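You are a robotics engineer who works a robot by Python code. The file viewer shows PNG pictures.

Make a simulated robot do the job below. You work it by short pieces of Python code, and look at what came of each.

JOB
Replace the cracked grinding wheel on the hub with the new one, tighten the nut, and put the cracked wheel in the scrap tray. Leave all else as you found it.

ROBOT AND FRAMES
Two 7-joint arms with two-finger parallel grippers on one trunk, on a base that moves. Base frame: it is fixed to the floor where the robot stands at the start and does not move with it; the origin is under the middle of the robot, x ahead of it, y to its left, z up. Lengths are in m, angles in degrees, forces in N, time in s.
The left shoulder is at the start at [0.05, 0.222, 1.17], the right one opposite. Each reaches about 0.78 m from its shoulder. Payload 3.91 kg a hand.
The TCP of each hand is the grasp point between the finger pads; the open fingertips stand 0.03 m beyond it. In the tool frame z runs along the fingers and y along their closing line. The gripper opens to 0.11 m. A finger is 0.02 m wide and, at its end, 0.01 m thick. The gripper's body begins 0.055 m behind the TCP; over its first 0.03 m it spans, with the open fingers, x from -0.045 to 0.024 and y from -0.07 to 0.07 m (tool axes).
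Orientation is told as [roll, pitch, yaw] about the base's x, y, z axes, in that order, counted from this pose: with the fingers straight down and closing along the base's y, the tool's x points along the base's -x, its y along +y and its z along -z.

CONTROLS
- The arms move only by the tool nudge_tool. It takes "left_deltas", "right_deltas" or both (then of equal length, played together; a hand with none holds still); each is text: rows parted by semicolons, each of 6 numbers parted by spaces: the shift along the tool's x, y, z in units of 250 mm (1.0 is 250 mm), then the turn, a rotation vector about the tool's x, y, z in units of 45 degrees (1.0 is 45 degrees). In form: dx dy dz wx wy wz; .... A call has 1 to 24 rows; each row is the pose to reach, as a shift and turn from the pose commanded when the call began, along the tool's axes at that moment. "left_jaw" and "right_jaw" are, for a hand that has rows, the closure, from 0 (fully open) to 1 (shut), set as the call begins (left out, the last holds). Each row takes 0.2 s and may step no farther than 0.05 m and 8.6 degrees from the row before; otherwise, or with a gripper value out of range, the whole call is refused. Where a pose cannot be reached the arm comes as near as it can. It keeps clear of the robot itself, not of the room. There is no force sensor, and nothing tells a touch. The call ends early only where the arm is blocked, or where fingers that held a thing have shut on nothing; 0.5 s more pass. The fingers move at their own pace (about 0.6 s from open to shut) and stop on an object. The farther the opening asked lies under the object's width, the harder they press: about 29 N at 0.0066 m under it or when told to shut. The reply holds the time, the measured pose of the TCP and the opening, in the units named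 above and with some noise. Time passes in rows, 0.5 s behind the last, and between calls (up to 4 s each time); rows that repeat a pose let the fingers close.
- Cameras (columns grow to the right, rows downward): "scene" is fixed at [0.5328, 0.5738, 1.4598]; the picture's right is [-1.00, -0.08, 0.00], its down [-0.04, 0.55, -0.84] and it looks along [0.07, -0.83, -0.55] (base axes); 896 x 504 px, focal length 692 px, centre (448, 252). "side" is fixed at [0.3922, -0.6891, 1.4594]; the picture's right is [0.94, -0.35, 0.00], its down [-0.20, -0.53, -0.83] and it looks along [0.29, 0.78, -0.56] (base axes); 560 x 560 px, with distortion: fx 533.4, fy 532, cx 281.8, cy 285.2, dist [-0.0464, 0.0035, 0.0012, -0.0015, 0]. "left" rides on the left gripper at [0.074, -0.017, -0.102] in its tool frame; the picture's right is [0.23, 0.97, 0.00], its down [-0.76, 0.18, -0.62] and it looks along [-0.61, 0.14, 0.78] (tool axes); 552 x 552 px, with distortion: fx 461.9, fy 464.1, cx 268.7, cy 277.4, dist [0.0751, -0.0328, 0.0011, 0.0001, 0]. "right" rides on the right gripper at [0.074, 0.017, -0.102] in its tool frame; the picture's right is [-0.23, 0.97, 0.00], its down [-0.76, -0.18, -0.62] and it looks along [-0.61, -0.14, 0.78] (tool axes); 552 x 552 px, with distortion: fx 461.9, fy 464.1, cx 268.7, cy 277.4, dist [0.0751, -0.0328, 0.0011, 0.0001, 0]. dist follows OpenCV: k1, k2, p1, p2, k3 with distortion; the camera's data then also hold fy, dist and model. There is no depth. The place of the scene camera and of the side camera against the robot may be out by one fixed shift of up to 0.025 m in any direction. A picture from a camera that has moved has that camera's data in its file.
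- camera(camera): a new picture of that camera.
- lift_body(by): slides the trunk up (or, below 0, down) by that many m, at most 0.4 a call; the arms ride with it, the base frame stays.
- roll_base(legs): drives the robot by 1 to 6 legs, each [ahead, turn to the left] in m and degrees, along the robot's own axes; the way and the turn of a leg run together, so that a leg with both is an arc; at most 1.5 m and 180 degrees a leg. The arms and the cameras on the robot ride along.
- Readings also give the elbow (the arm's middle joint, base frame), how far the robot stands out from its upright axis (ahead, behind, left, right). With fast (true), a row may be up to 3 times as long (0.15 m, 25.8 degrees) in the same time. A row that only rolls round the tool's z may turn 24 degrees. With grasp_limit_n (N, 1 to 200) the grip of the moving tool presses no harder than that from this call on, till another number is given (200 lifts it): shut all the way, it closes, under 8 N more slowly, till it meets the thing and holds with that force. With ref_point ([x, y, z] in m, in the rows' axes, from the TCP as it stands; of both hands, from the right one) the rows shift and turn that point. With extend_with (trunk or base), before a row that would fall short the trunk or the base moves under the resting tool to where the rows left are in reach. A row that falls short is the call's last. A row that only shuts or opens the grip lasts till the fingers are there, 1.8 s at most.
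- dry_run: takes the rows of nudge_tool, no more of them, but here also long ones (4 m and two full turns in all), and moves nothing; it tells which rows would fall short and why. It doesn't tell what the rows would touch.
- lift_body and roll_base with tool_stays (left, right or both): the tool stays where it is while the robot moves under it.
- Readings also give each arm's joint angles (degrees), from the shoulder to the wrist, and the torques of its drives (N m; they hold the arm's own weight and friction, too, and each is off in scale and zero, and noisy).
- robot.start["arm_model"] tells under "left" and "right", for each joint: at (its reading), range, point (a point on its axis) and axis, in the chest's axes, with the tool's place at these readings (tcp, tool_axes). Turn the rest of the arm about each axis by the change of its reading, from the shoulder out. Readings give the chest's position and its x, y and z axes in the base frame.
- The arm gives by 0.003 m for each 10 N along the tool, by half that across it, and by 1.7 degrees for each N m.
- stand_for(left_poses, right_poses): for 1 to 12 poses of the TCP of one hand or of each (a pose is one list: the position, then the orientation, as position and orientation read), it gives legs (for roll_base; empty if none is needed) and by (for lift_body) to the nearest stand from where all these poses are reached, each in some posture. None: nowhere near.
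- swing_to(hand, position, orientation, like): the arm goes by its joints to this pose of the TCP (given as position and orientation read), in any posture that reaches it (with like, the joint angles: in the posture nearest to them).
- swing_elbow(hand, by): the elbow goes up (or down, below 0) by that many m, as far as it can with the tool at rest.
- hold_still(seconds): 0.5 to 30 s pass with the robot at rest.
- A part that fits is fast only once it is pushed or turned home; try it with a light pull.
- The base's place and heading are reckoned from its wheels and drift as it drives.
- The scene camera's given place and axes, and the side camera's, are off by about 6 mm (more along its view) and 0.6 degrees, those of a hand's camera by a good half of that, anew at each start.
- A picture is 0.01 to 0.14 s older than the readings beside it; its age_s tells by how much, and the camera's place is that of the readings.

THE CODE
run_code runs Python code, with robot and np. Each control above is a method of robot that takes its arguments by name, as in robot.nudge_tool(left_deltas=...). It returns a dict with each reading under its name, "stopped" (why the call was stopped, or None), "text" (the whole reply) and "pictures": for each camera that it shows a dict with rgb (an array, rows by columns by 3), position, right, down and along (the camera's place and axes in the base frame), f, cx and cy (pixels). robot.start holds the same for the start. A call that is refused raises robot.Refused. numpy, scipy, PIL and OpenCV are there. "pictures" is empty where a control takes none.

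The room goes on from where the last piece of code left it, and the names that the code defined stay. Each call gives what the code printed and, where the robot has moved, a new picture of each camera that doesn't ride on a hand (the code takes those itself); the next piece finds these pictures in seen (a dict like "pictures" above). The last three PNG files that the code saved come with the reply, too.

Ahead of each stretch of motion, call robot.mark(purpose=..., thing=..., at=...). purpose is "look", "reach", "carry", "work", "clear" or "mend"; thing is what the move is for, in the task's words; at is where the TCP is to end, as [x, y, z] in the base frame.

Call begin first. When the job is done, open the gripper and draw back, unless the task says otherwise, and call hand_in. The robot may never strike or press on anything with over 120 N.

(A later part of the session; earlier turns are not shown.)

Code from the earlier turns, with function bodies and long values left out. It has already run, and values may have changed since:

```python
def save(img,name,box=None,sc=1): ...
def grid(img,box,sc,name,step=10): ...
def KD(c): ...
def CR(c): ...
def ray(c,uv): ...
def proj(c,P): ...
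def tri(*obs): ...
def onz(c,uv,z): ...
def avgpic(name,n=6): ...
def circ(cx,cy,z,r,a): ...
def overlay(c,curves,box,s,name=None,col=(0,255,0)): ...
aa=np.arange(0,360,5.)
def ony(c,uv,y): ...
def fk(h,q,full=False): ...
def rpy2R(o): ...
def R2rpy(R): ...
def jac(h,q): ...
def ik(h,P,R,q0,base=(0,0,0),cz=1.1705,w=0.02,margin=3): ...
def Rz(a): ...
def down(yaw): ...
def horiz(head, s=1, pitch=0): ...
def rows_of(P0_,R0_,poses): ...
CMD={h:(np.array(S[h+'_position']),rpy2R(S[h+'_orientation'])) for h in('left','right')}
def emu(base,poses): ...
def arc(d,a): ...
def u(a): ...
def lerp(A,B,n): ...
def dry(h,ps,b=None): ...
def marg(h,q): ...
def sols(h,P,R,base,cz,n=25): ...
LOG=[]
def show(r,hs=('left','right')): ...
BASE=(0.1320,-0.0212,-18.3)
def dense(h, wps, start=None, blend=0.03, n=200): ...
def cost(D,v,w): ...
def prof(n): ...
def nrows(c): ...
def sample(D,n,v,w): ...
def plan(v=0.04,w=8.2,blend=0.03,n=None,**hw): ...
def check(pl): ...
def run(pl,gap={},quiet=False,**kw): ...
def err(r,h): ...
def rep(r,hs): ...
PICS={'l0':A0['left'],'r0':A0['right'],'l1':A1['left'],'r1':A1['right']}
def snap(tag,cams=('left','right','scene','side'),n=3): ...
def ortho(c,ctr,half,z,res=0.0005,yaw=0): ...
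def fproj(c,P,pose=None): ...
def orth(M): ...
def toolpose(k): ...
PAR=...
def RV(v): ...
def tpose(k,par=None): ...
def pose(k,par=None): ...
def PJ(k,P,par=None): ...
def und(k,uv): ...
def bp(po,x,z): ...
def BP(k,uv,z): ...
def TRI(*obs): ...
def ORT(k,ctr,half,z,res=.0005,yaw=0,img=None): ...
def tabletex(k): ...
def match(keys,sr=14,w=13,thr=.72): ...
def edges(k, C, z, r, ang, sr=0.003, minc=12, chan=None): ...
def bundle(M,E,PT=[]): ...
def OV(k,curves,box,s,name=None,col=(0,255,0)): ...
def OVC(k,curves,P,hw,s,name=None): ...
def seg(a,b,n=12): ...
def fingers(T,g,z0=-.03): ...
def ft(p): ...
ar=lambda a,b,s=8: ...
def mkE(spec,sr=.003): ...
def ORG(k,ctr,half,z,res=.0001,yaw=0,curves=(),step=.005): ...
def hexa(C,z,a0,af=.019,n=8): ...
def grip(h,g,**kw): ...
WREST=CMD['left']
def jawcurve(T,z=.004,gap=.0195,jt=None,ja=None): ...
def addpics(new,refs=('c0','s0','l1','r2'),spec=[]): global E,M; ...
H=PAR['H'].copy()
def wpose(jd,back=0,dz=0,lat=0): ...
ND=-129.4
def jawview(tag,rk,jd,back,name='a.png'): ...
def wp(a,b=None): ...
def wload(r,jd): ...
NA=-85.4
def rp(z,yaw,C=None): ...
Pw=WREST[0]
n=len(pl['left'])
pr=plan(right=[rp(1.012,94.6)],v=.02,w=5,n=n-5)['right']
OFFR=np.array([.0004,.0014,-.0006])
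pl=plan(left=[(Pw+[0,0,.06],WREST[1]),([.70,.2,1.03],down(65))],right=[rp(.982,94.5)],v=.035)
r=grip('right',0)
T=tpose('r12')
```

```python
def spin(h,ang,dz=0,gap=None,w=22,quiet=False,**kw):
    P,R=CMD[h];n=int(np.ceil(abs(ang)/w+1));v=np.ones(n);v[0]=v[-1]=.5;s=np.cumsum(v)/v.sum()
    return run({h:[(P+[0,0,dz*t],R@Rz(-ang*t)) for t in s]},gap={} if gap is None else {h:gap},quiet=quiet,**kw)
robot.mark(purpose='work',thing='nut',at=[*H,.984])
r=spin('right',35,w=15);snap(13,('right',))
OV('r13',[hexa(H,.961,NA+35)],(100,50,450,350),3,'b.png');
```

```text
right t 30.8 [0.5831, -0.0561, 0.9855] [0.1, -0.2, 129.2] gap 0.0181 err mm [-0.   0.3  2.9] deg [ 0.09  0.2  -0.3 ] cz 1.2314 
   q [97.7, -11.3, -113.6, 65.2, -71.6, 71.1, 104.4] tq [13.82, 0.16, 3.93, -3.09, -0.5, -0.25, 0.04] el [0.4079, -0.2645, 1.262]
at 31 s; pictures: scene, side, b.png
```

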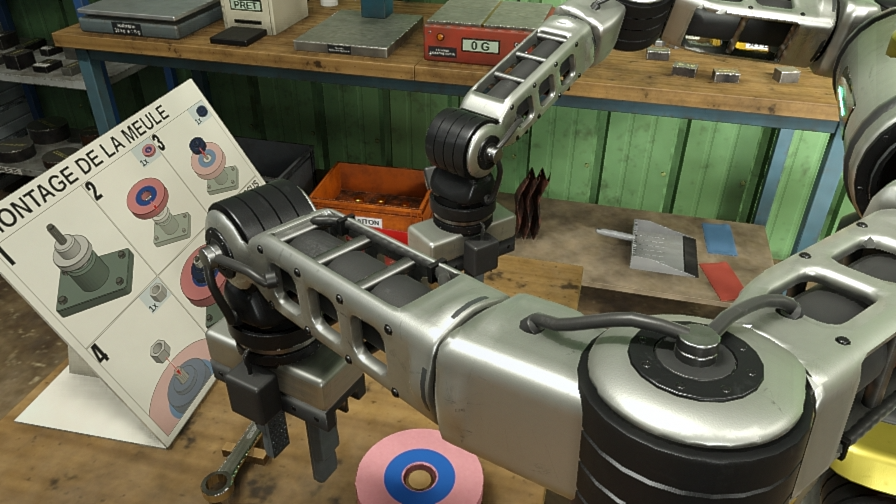

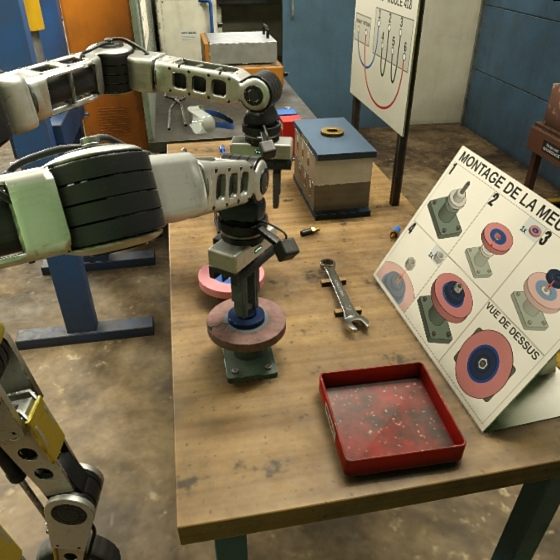

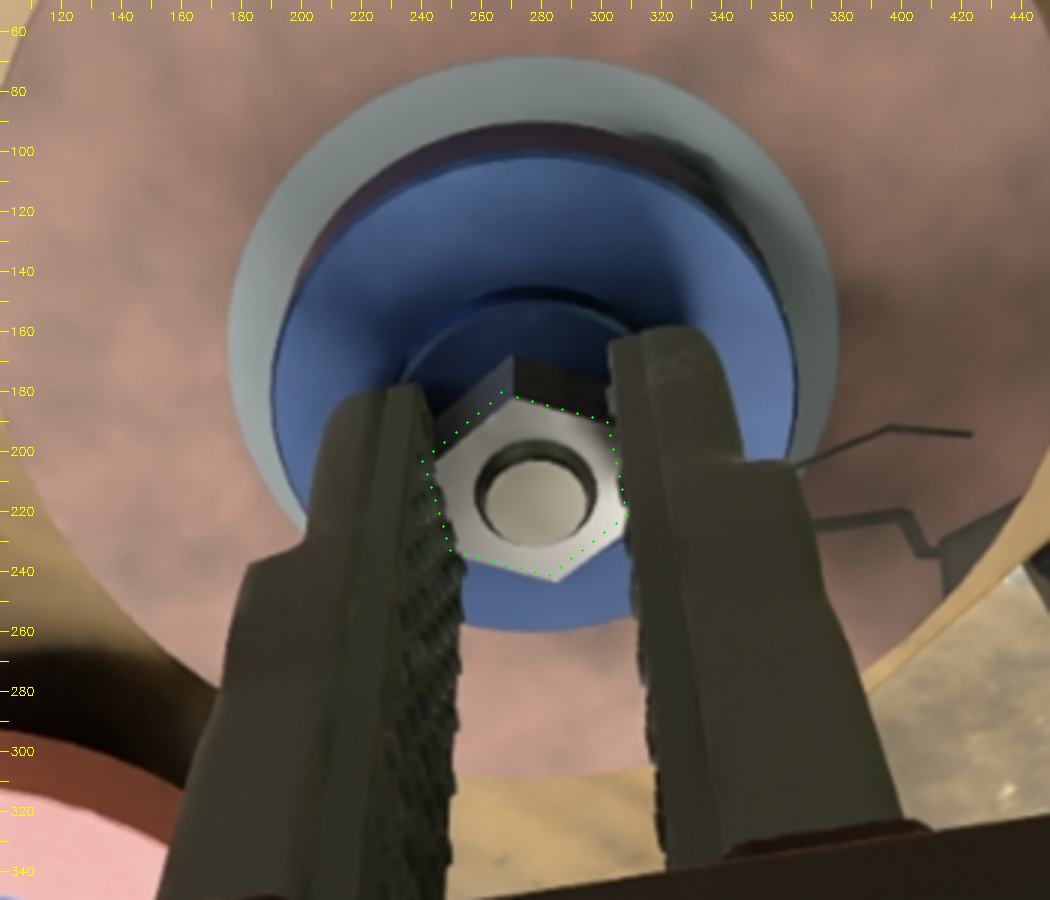

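```python
try: r=spin('right',265,.0015)
except robot.Refused as e:
    print(e); r=spin('right',265)
snap(14,('right','side'))
a=OV('r13',[],(160,50,400,320),3);b=OV('r14',[],(160,50,400,320),3);save(np.hstack([a,b]),'a.png')
save(np.hstack([OV(k,[],(215,280,275,340),10) for k in('s12','s14')]),'b.png')
```

```text
right t 33.9 [0.5816, -0.0554, 0.9848] [0.1, 0.4, 34.6] gap 0.0181 err mm [-1.5  1.   0.7] deg [-0.14  0.39  0.1 ] cz 1.2318 
   q [89.8, -8.8, -101.7, 65.5, -85.0, 79.7, -159.1] tq [13.94, -0.87, 3.96, -2.02, -0.93, -0.25, -0.03] el [0.4057, -0.2766, 1.2275]
at 34 s; pictures: scene, side, a.png, b.png
```

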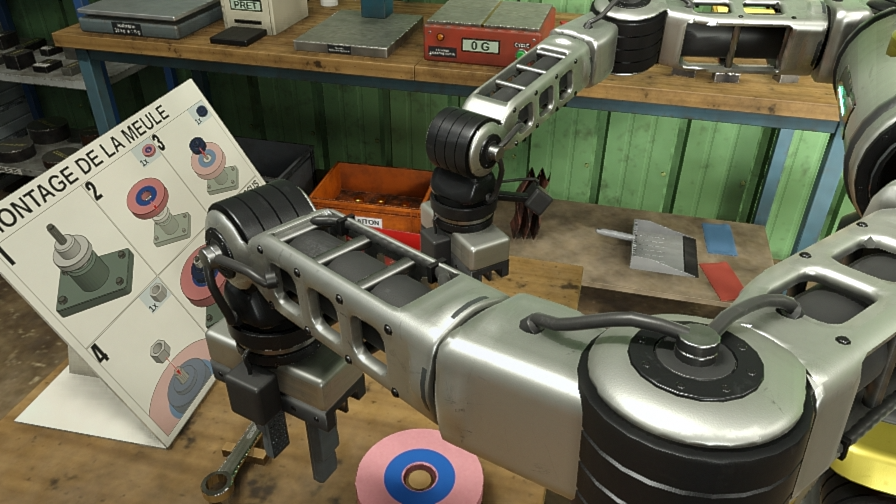

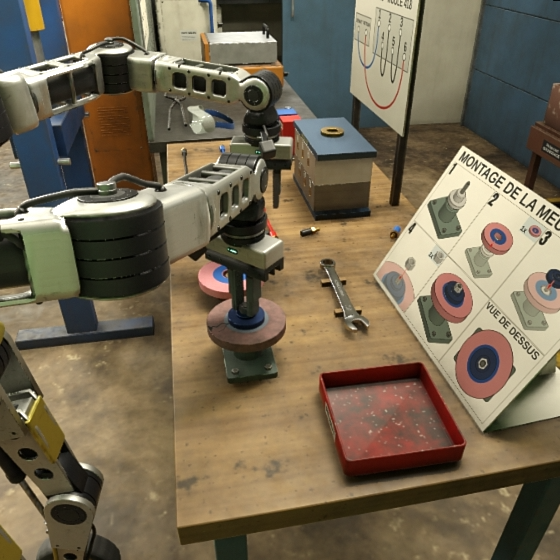

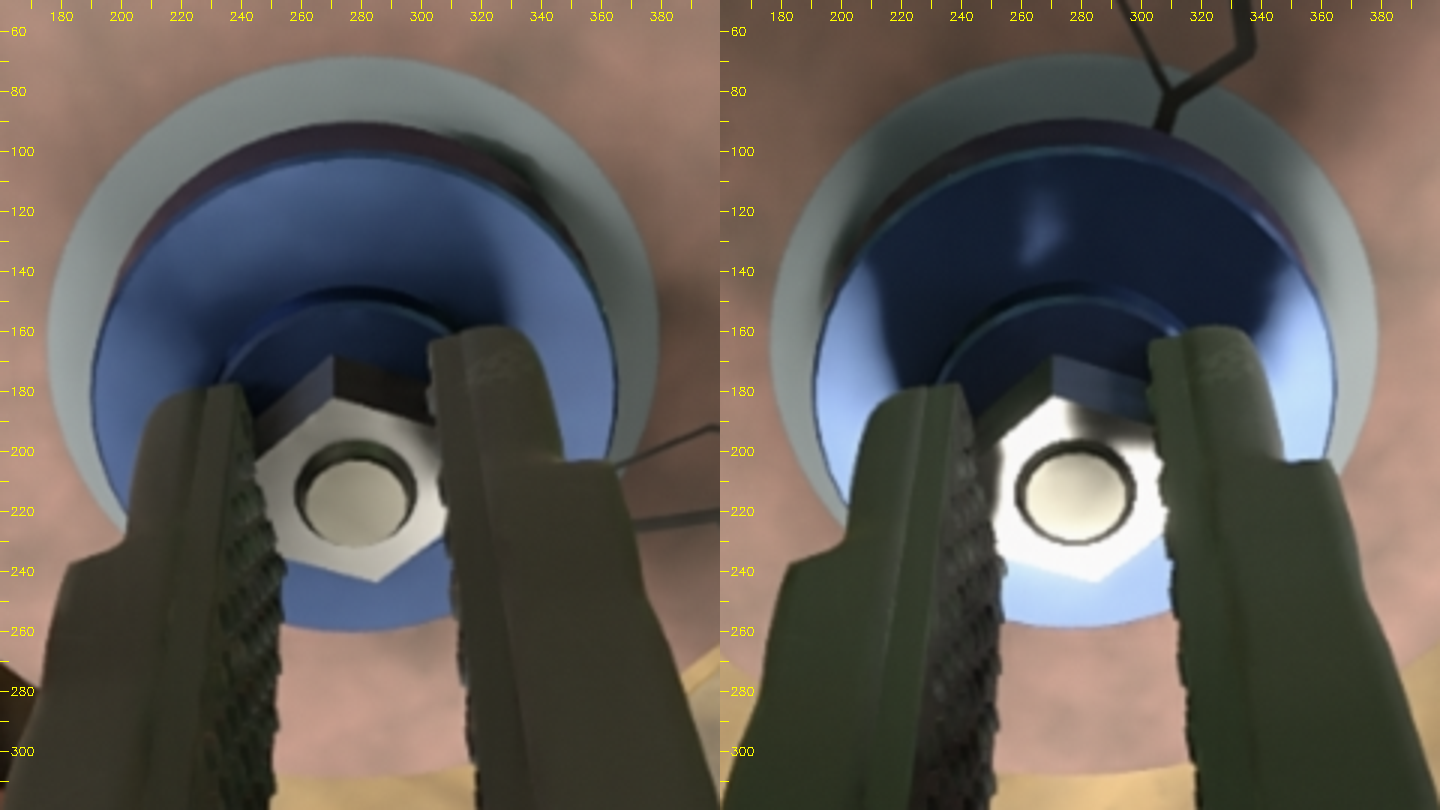

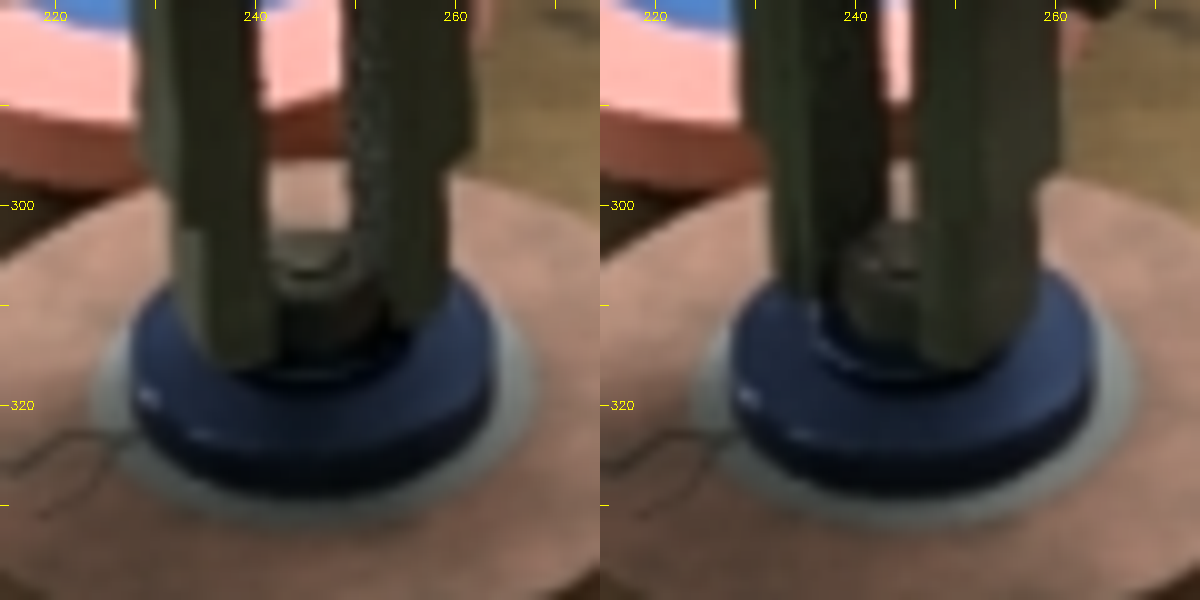

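```python
def stroke(h,ang,dz,gap,w=23.5,**kw):
    P,R=CMD[h];n=int(np.ceil(abs(ang)/w+1));v=np.ones(n);v[0]=v[-1]=.5;s=np.r_[0,np.cumsum(v)/v.sum()]
    return run({h:[(P+[0,0,dz*t],R@Rz(-ang*t)) for t in s]},gap={h:gap},quiet=True,**kw)
TURN=344;TAG=15
def cyc(n,dz=.00146):
    global TURN,TAG
    ims=[]
    for i in range(n):
        r=stroke('right',-300,0,.032);e0=err(r,'right')[0].round(1);snap(TAG,('right',),1);a=OV('r%d'%TAG,[],(210,130,350,280),3);TAG+=1
        if r['stopped']:break
        r=stroke('right',300,dz,0);TURN+=300;snap(TAG,('right',),2);ims.append(np.vstack([a,OV('r%d'%TAG,[],(210,130,350,280),3)]));TAG+=1
        print(TURN,'free err',e0,'held err',err(r,'right')[0].round(1),r['right_finger_gap'],r['right_joint torques'],r['right_joint angles'][6],CMD['right'][0][2].round(4))
        if r['stopped'] or not .017<r['right_finger_gap']<.019:break
    save(np.hstack(ims),'a.png')
robot.mark(purpose='work',thing='nut',at=[*H,.99])
cyc(2)
```

```text
644 free err [-1.   1.9  1.4] held err [0.3 1.2 1.5] 0.0182 [12.21, -0.44, 3.32, -0.88, -0.32, 0.19, 0.03] -159.1 0.9856
944 free err [0.3 0.8 1.4] held err [-0.4  0.3  2. ] 0.018 [13.92, -0.42, 4.15, -1.6, -0.61, -0.22, 0.02] -159.0 0.987
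at 48 s; pictures: scene, side, a.png
```

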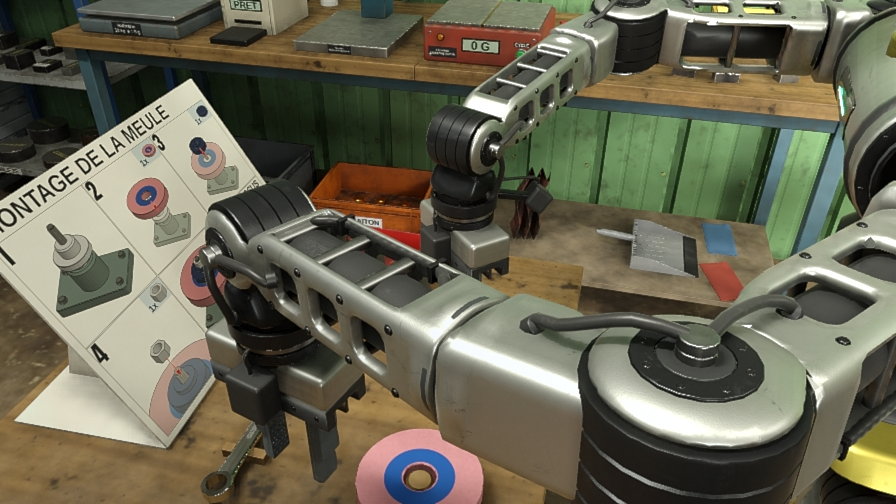

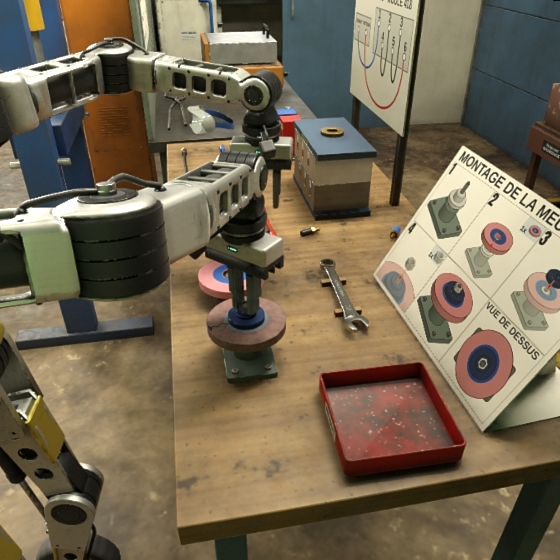

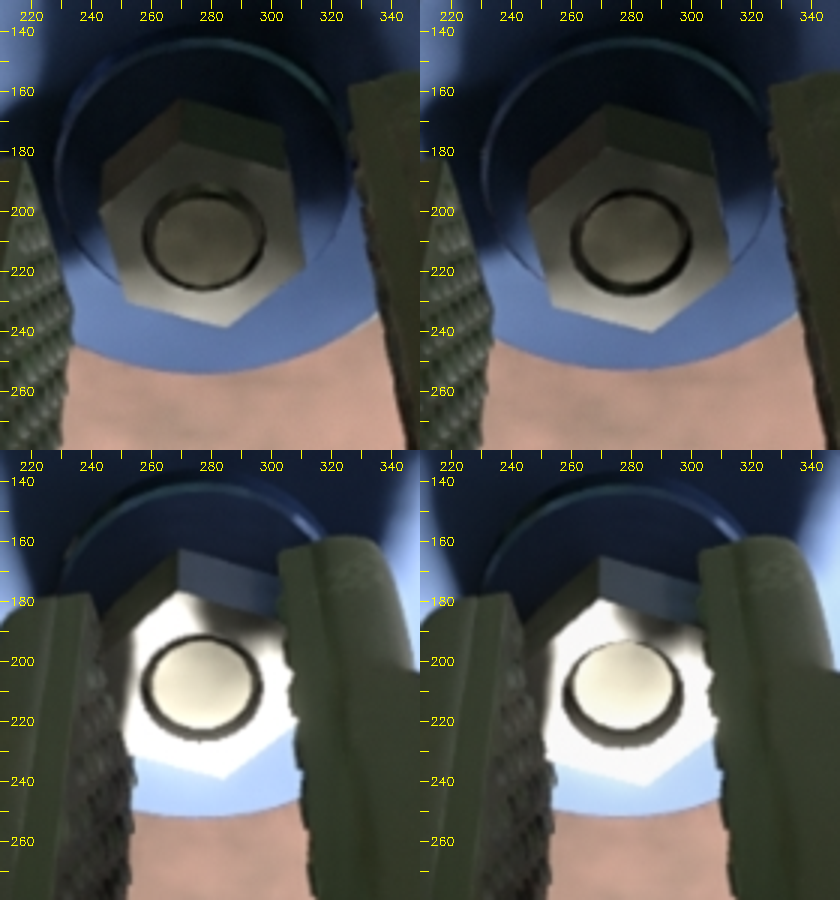

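```python
cyc(2,.0013)
ks=[k for k in('r13','r14','r16','r18','r20','r22')]
save(np.hstack([OV(k,[],(255,180,305,240),5) for k in ks]),'b.png')
```

```text
1244 free err [2.  1.9 0.6] held err [1.3 1.6 1.5] 0.0183 [14.76, -0.79, 4.23, -1.62, -0.66, -0.09, -0.02] -159.1 0.9883
1544 free err [-0.1  0.7  0.4] held err [-0.2  0.9  2. ] 0.0183 [15.01, -0.54, 3.94, -1.65, -0.86, -0.67, 0.01] -159.3 0.9896
at 63 s; pictures: scene, side, a.png, b.png
```

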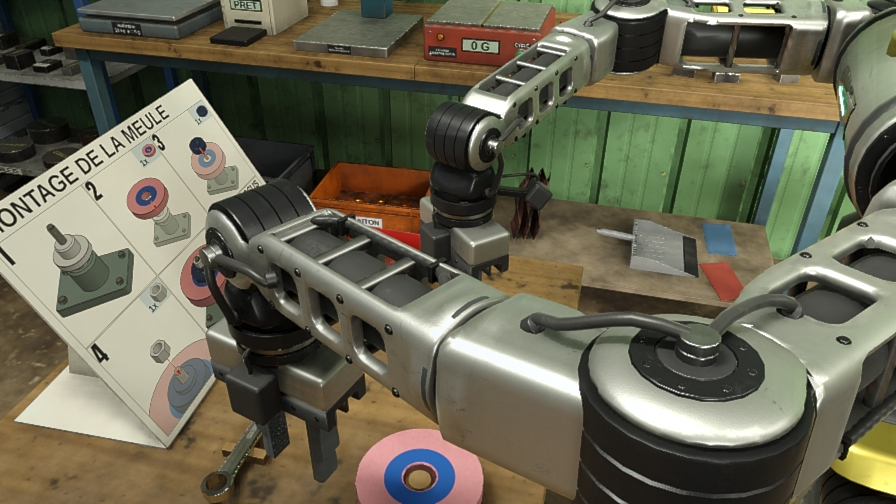

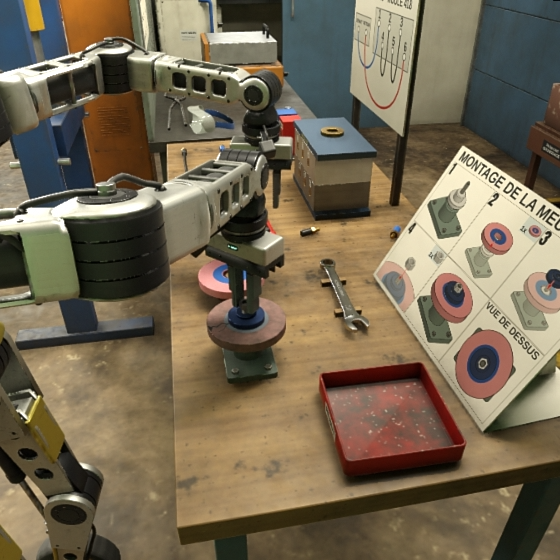

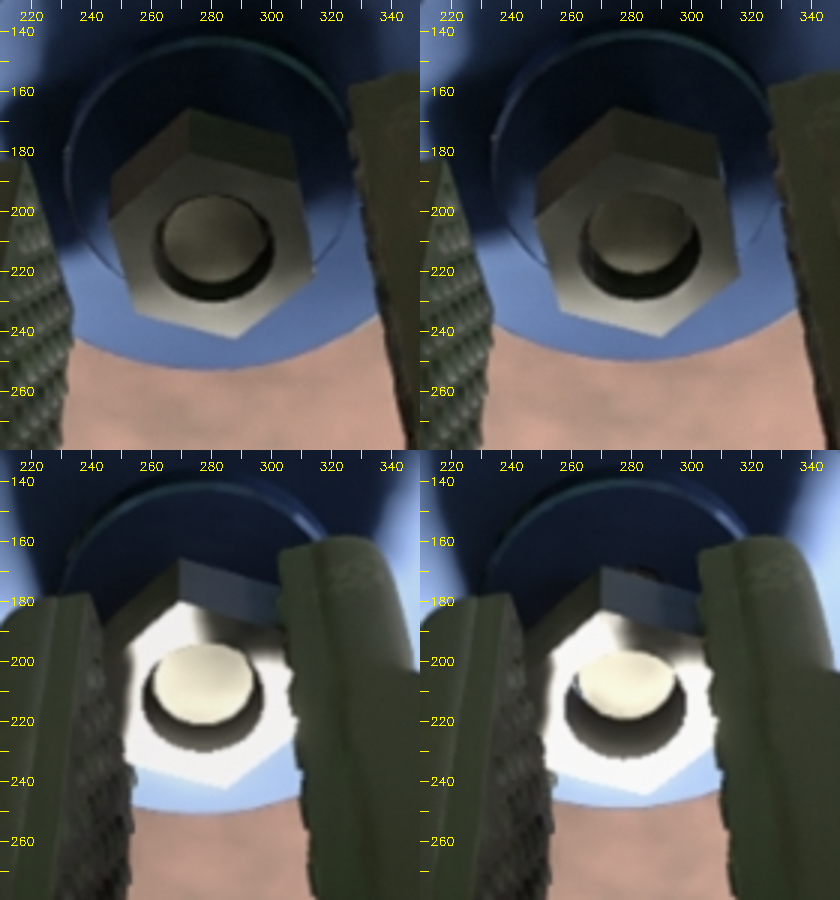

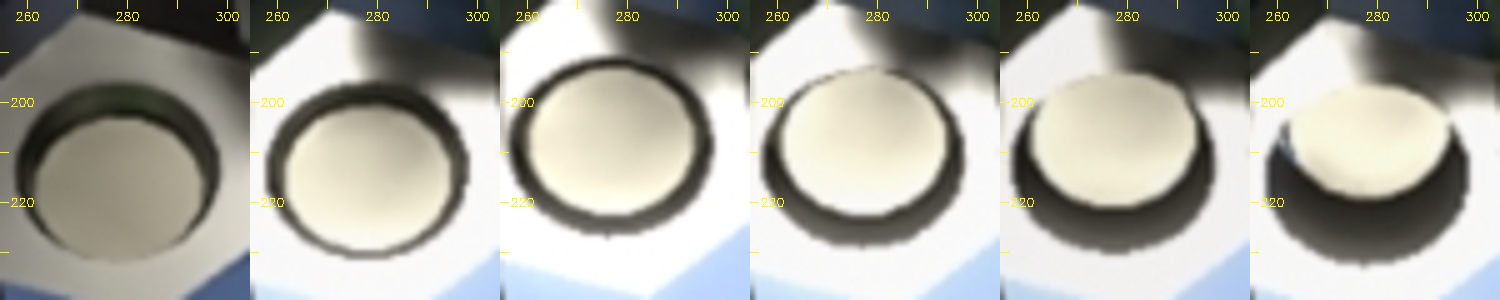

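```python
P,R=CMD['right']
r=run({'right':[(P+[0,0,.0012],R),(P+[0,0,.0025],R)]});snap(23,('right','side'))
save(np.hstack([OV(k,[],(210,130,350,280),5) for k in('r22','r23')]),'a.png')
```

```text
right t 63.5 [0.5824, -0.055, 0.9923] [0.2, 0.1, 34.9] gap 0.0183 err mm [-0.7  1.4  0.2] deg [0.11 0.2  0.4 ] cz 1.2323 
   q [90.0, -8.4, -100.4, 65.8, -85.4, 80.6, -159.3] tq [14.76, -0.75, 4.2, -1.98, -0.72, -0.36, 0.0] el [0.4033, -0.2778, 1.2263]
at 64 s; pictures: scene, side, a.png
```

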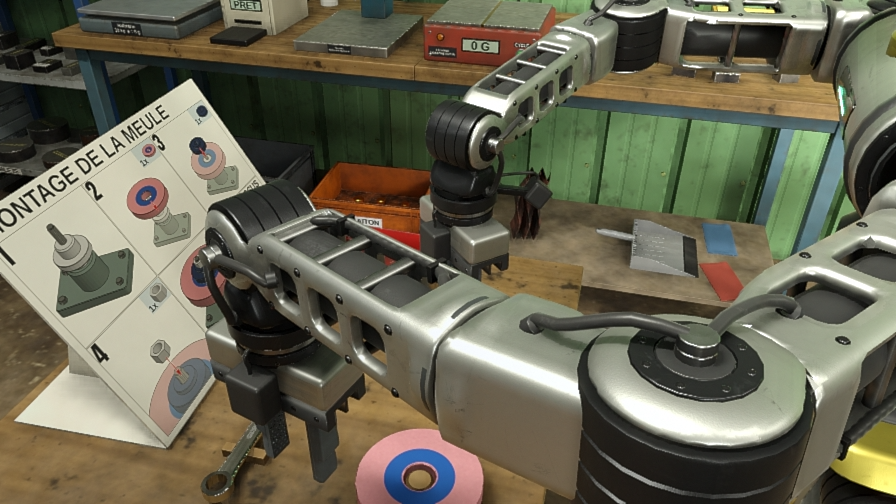

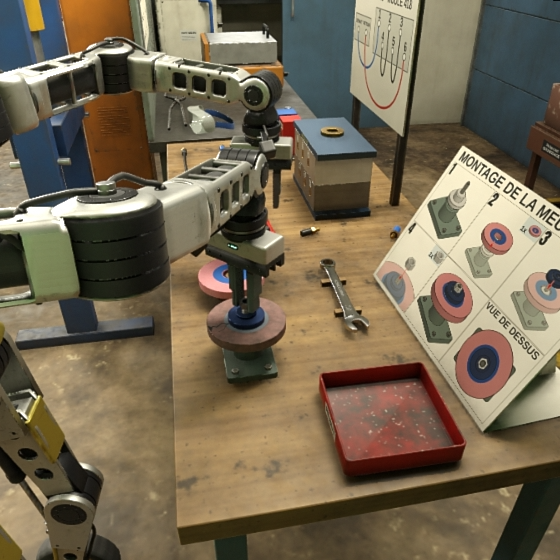

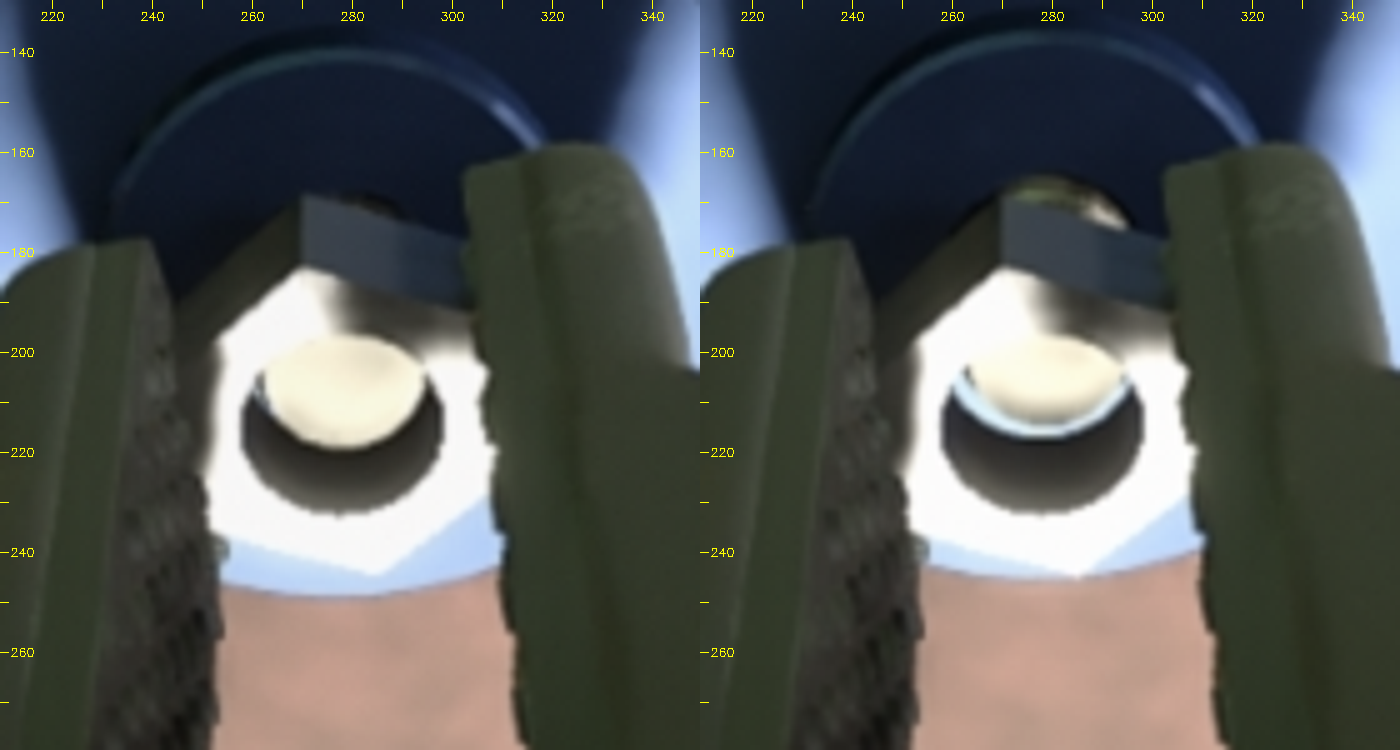

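```python
NUTP=np.array([.515,-.205]);FLP=np.array([.588,-.19]);ZT=PAR['zt'][0]
OFFR=np.array([.0002,.0010,.0007])
for p_ in(NUTP,FLP): print(ik('left',[*p_,.891],down(-20),np.array(r['left_joint angles']),BASE,1.231))
P,R=CMD['right']
pl=plan(right=[(P+[0,0,.03],R),([*(H*.35+NUTP*.65),1.005],down(15)),rp(.93,0,NUTP),rp(.8945,0,NUTP)],v=.028,blend=.025)
print(check(pl))
robot.mark(purpose='carry',thing='nut',at=[*NUTP,.891])
r=run(pl);snap(24,('right','side','scene'))
print(tpose('r24')[0])
OV('r24',[],(100,0,450,330),3,'a.png');
```

```text
(array([  78.1963,    1.3493, -103.9403,   75.8224,   81.6444,  -73.543 ,   75.4332]), np.float64(0.010967897307563406), array([0.5214, 0.071 , 1.1653]))
(array([  78.2315,    2.8978, -102.4732,   63.3517,   85.0427,  -73.1784,   60.7794]), np.float64(0.01803058352651468), array([0.5242, 0.0785, 1.166 ]))
11 rows: every row is in reach
right t 66.3 [0.5157, -0.2032, 0.8933] [0.3, -0.1, -0.1] gap 0.0183 err mm [ 0.9  2.8 -0.5] deg [ 0.3 -0.1 -0.1] cz 1.2301 
   q [84.3, 19.9, -110.8, 92.8, -96.9, 67.4, -123.0] tq [13.48, -1.88, 3.94, 0.38, -0.02, 0.19, 0.0] el [0.3556, -0.4159, 1.1943]
[ 0.5164 -0.2034  0.8931]
at 66 s; pictures: scene, side, a.png
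```

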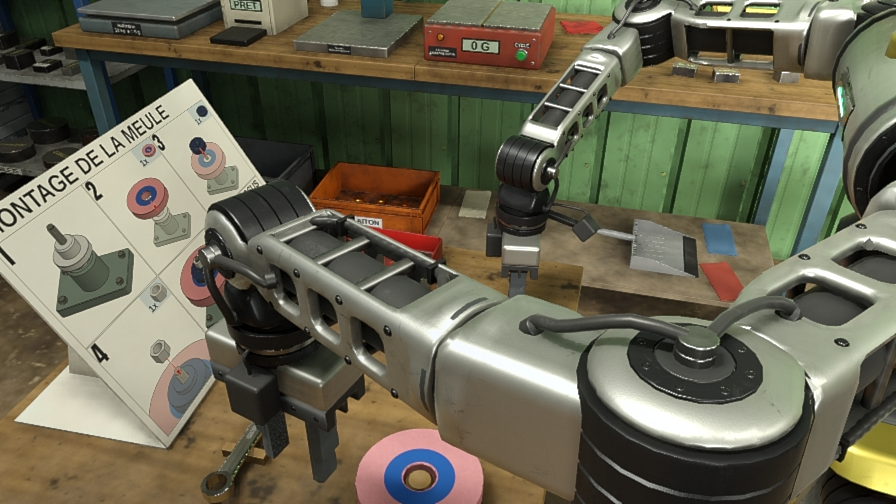

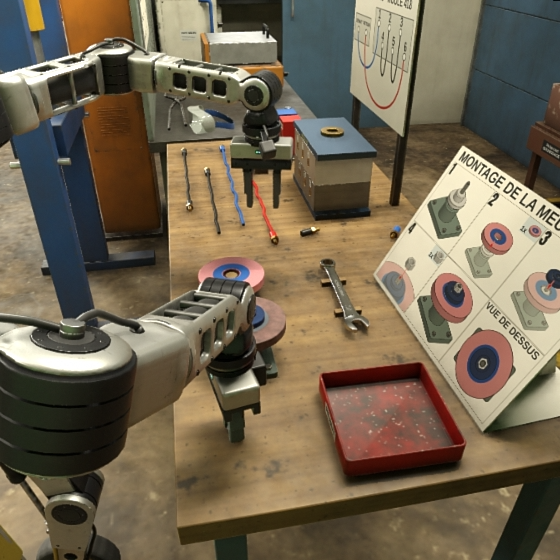

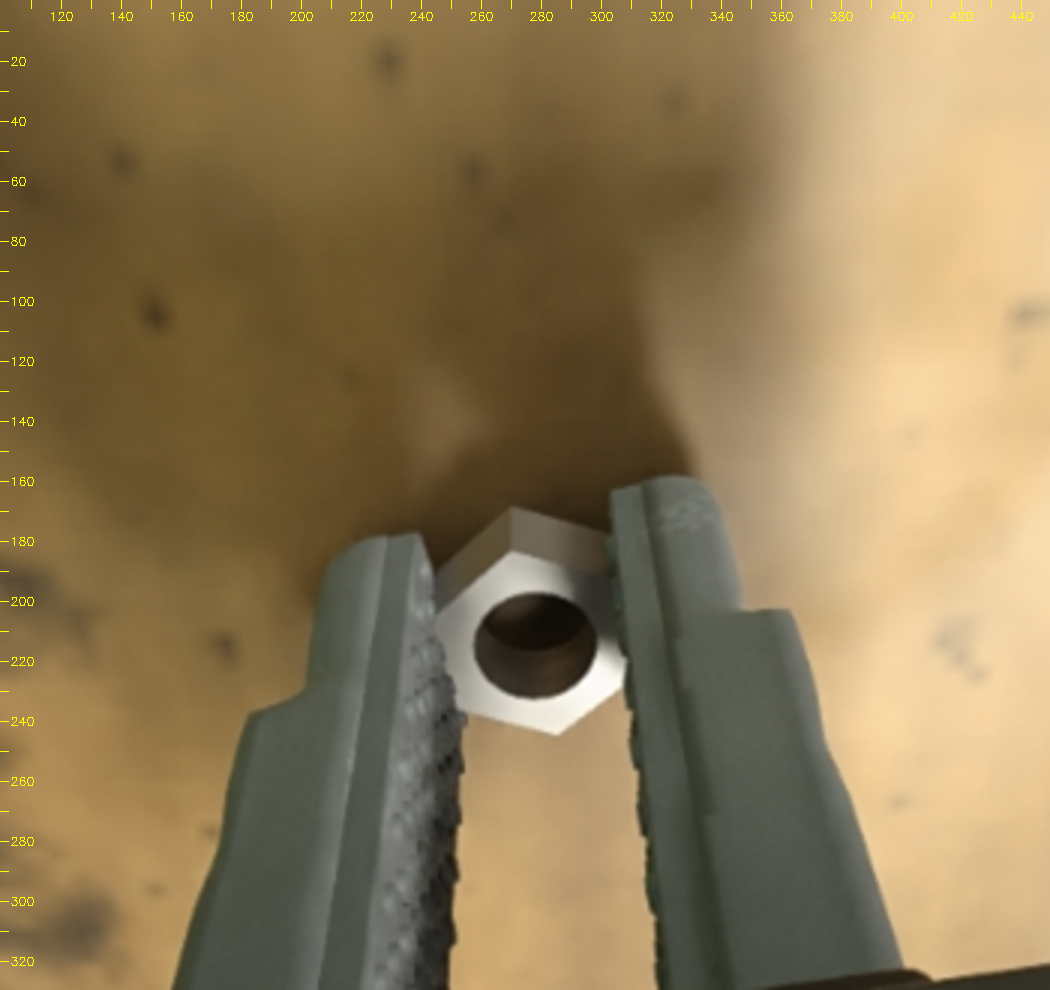

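```python
P,R=CMD['right']
r=run({'right':[(P-[0,0,.0017],R),(P-[0,0,.0027],R)]})
robot.mark(purpose='clear',thing='nut',at=[*NUTP,.95])
r=grip('right',.04,quiet=True);snap(25,('right',))
robot.mark(purpose='reach',thing='flange on the hub',at=[*H,.968])
pl=plan(right=[(P+[0,0,.07],R),([*(H*.4+NUTP*.6),1.02],down(-10)),rp(1.022,-25),rp(.995,-25)],v=.035,blend=.025)
print(check(pl),np.array([p for p,_ in pl['right']]))
r=run(pl,gap={'right':.075});snap(26,('right','side'))
T=tpose('r26');print(T[0])
save(np.hstack([OV('r25',[],(100,0,450,330),2),OV('r26',[circ(*H,.9458,.0285,aa),circ(*H,.9633,.005,aa[::4]),circ(*H,.950,.0065,aa[::4])],(100,0,450,330),2)]),'a.png')
```

```text
right t 66.9 [0.5161, -0.2048, 0.8902] [0.4, -0.1, 0.0] gap 0.0183 err mm [ 1.3  1.2 -0.9] deg [ 0.4 -0.1  0. ] cz 1.2301 
   q [84.0, 19.9, -110.9, 92.5, -97.1, 67.2, -123.2] tq [12.55, -1.08, 3.66, 0.04, -0.07, 0.09, -0.01] el [0.3515, -0.4151, 1.1958]
10 rows: every row is in reach [[ 0.5148 -0.206   0.9073]
 [ 0.5148 -0.206   0.9398]
 [ 0.5182 -0.1985  0.9702]
 [ 0.5284 -0.1761  0.9914]
 [ 0.5387 -0.1533  1.0121]
 [ 0.5515 -0.1253  1.0203]
 [ 0.565  -0.0958  1.0207]
 [ 0.5786 -0.0663  1.0207]
 [ 0.5833 -0.056   1.0051]
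 [ 0.5833 -0.056   0.9943]]
right t 69.9 [0.5846, -0.0549, 0.9953] [-0.1, 0.1, -24.8] gap 0.0755 err mm [1.3 1.1 1. ] deg [-0.05  0.13  0.2 ] cz 1.2323 
   q [91.5, -8.8, -101.7, 65.7, -83.6, 79.8, -99.8] tq [13.32, -0.88, 3.76, -0.58, -0.16, 0.06, 0.0] el [0.407, -0.2752, 1.2352]
[ 0.5844 -0.055   0.9947]
at 70 s; pictures: scene, side, a.png
```

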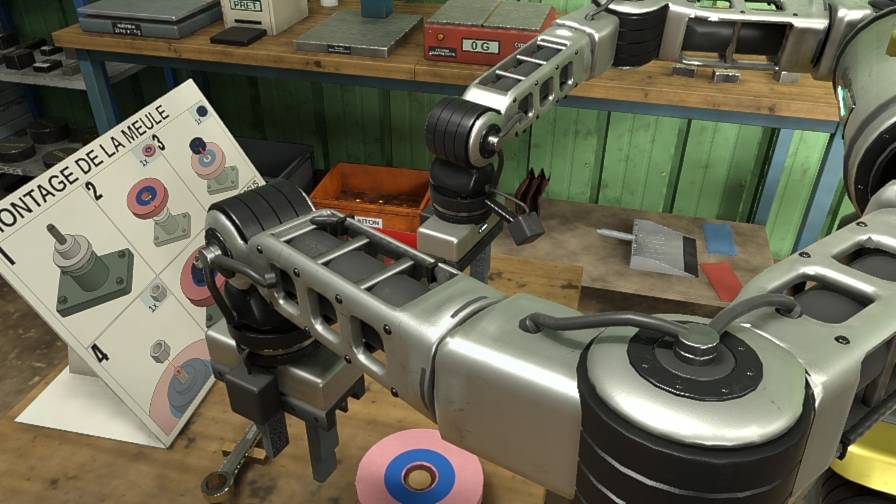

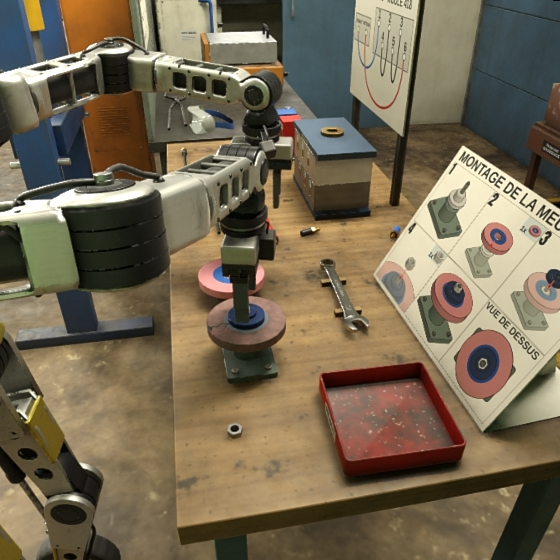

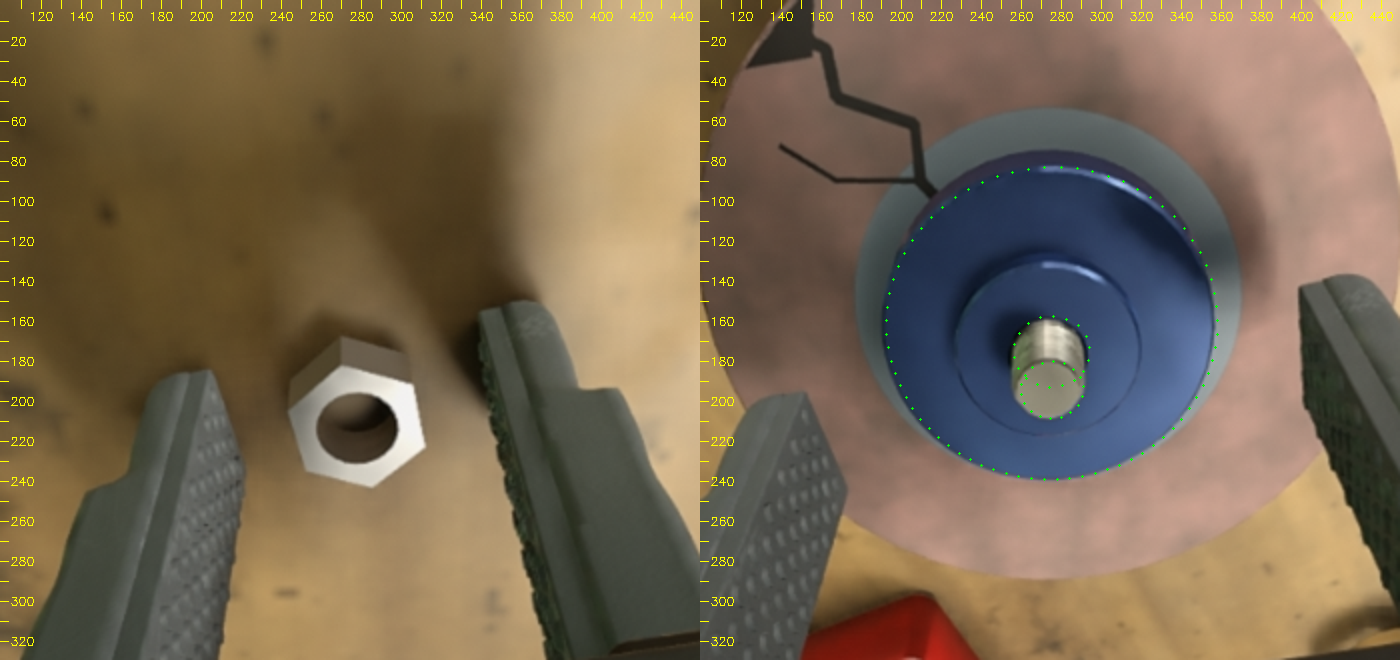

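```python
OFFR=np.array([.0011,.0010,.0005])
r=run(plan(right=[rp(.968,-25)],v=.012))
r=grip('right',0);snap(27,('right',))
robot.mark(purpose='carry',thing='flange',at=[*FLP,.89])
P,R=CMD['right']
r=run({'right':[(P+[0,0,z],R) for z in(.003,.009,.017,.026,.035,.042,.045)]});snap(28,('right','side'))
T=tpose('r28');print(tpose('r27')[0],T[0])
save(np.hstack([OV('r27',[],(100,0,450,330),2),OV('r28',[],(100,0,450,330),2)]),'a.png')
OV('s28',[],(195,260,300,360),8,'b.png');
```

```text
right t 71.2 [0.5827, -0.0554, 0.9689] [0.0, 0.1, -25.2] gap 0.0755 err mm [0.3 0.6 1.4] deg [ 0.04  0.09 -0.2 ] cz 1.2323 
   q [88.7, -9.1, -103.6, 65.2, -85.3, 77.3, -99.2] tq [13.15, -1.03, 3.73, -0.33, -0.19, 0.03, 0.05] el [0.4073, -0.2763, 1.2205]
right t 72.1 [0.5826, -0.0554, 0.9688] [0.0, 0.1, -25.2] gap 0.056 err mm [0.2 0.6 1.3] deg [ 0.04  0.09 -0.2 ] cz 1.2323 
   q [88.7, -9.0, -103.6, 65.2, -85.3, 77.3, -99.2] tq [13.56, -1.83, 3.87, -1.13, -0.13, 0.23, 0.09] el [0.4073, -0.2763, 1.2205]
right t 74.0 [0.5841, -0.055, 1.0128] [0.0, 0.1, -25.2] gap 0.056 err mm [1.7 1.  0.3] deg [ 0.04  0.09 -0.2 ] cz 1.2323 
   q [93.1, -8.3, -100.4, 66.4, -82.7, 81.4, -99.2] tq [14.55, -0.89, 4.41, -0.99, -0.04, 0.18, 0.02] el [0.4065, -0.2782, 1.2456]
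[ 0.5834 -0.0551  0.9687] [ 0.5849 -0.0551  1.0119]
at 74 s; pictures: scene, side, a.png, b.png
```

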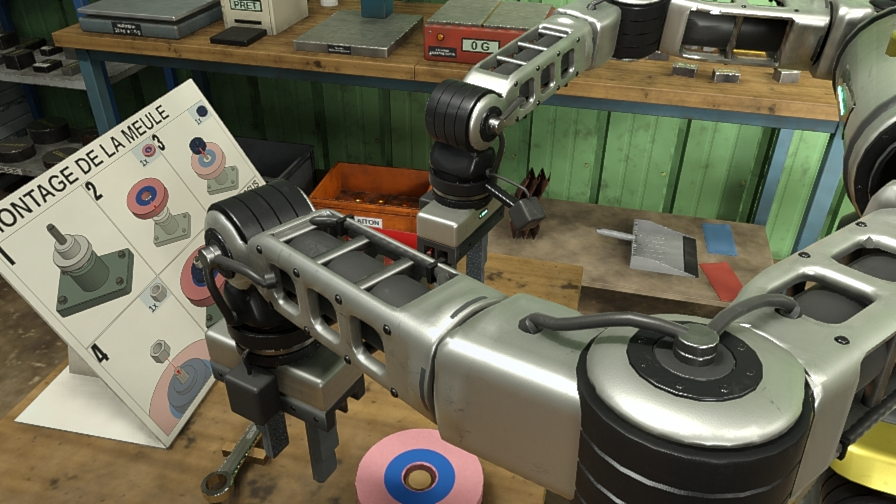

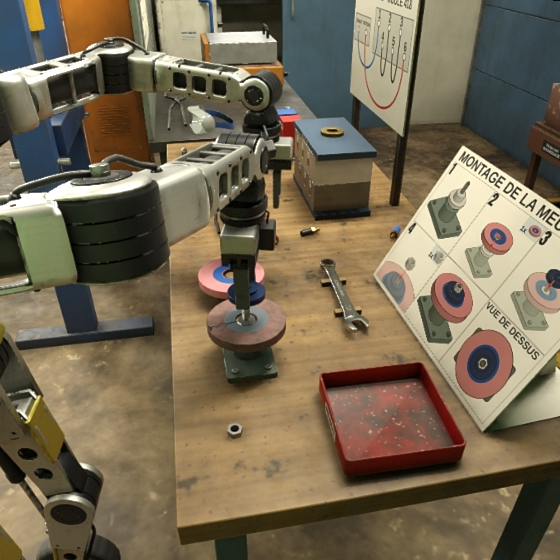

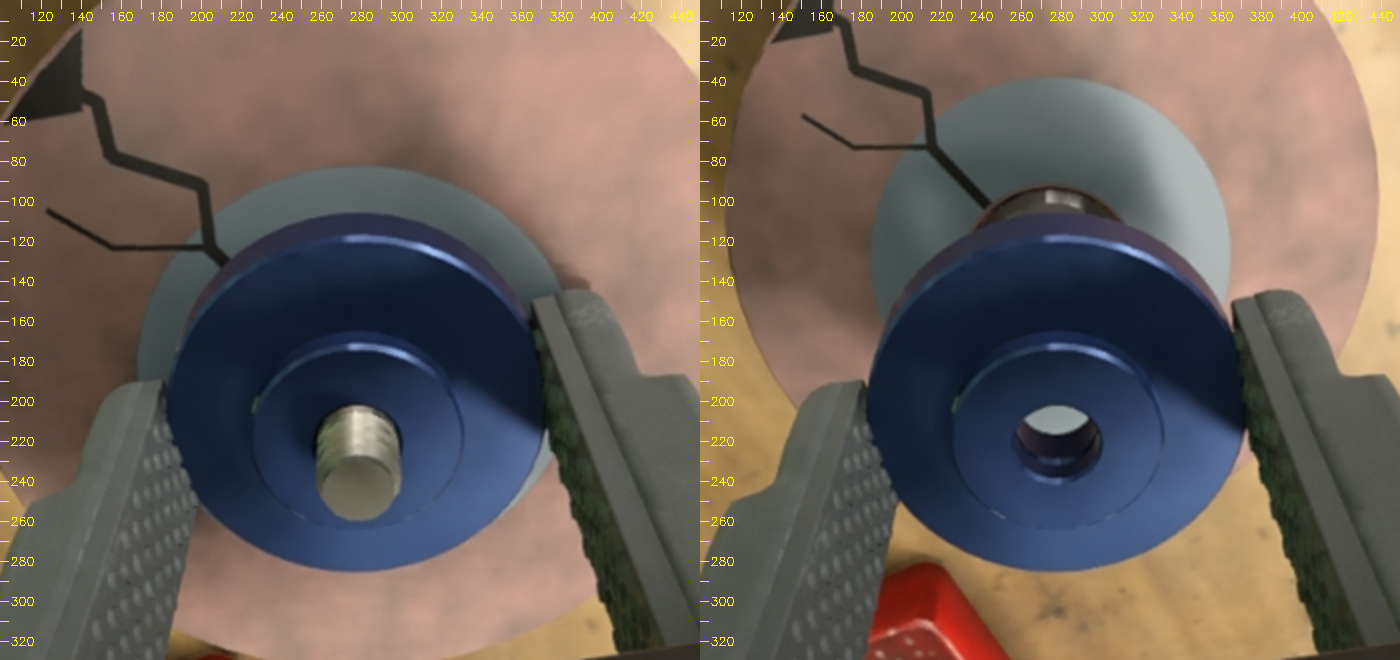

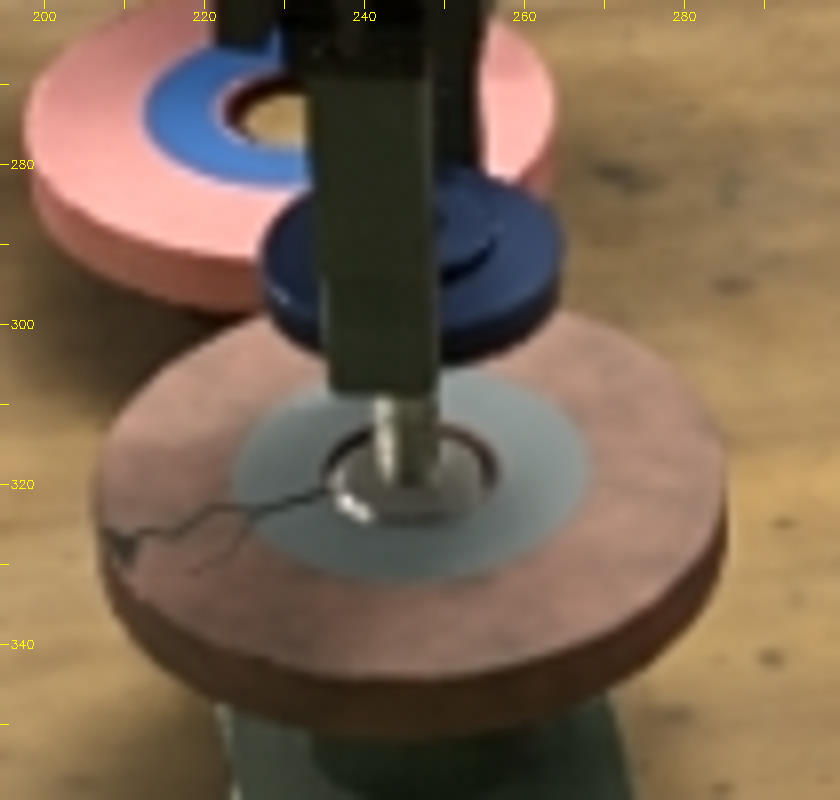

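```python
FLP=np.array([.585,-.19])
OFFR=np.array([.0011,.0014,-.0004])
pl=plan(right=[([*(H*.1+FLP*.9),1.008],down(-38)),rp(.93,-40,FLP),rp(.8935,-40,FLP)],v=.028,blend=.025)
pl['right']+=[rp(.8908,-40,FLP)]
print(check(pl))
r=run(pl)
robot.mark(purpose='clear',thing='flange',at=[*FLP,.96])
r=grip('right',.072,quiet=True);snap(29,('right','side','scene'))
print(tpose('r29')[0])
OV('r29',[],(100,0,450,330),2,'a.png');
# gripper body size from earlier pictures
def box(T,x0,x1,y,z0,z1):
    o=[]
    for z in(z0,z1): o+=[seg([x0,s*y,z],[x1,s*y,z]) for s in(1,-1)]+[seg([x,-y,z],[x,y,z],24) for x in(x0,x1)]
    o+=[seg([x,s*y,z0],[x,s*y,z1]) for s in(1,-1) for x in(x0,x1)]
    return np.vstack(o)@T[1].T+T[0]
ims=[]
for k,t in(('c2','l2'),('s11','r11'),('s12','r12')):
    T=tpose(t);ims.append(OVC(k,[box(T,-.024,.024,.06,-.055,-.10)],T[0]+[0,0,.075],65,4))
save(np.hstack(ims),'b.png')
```

```text
11 rows: every row is in reach
right t 76.5 [0.5844, -0.1924, 0.8929] [0.2, -0.1, -40.0] gap 0.056 err mm [ 0.5 -1.   1.7] deg [ 0.09 -0.21  0.  ] cz 1.2294 
   q [83.4, 9.2, -109.7, 71.5, -89.8, 68.1, -94.8] tq [14.96, -2.07, 4.26, -0.15, -0.11, 0.14, 0.04] el [0.381, -0.3671, 1.1896]
[ 0.5855 -0.191   0.891 ]
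at 77 s; pictures: scene, side, a.png, b.png
```

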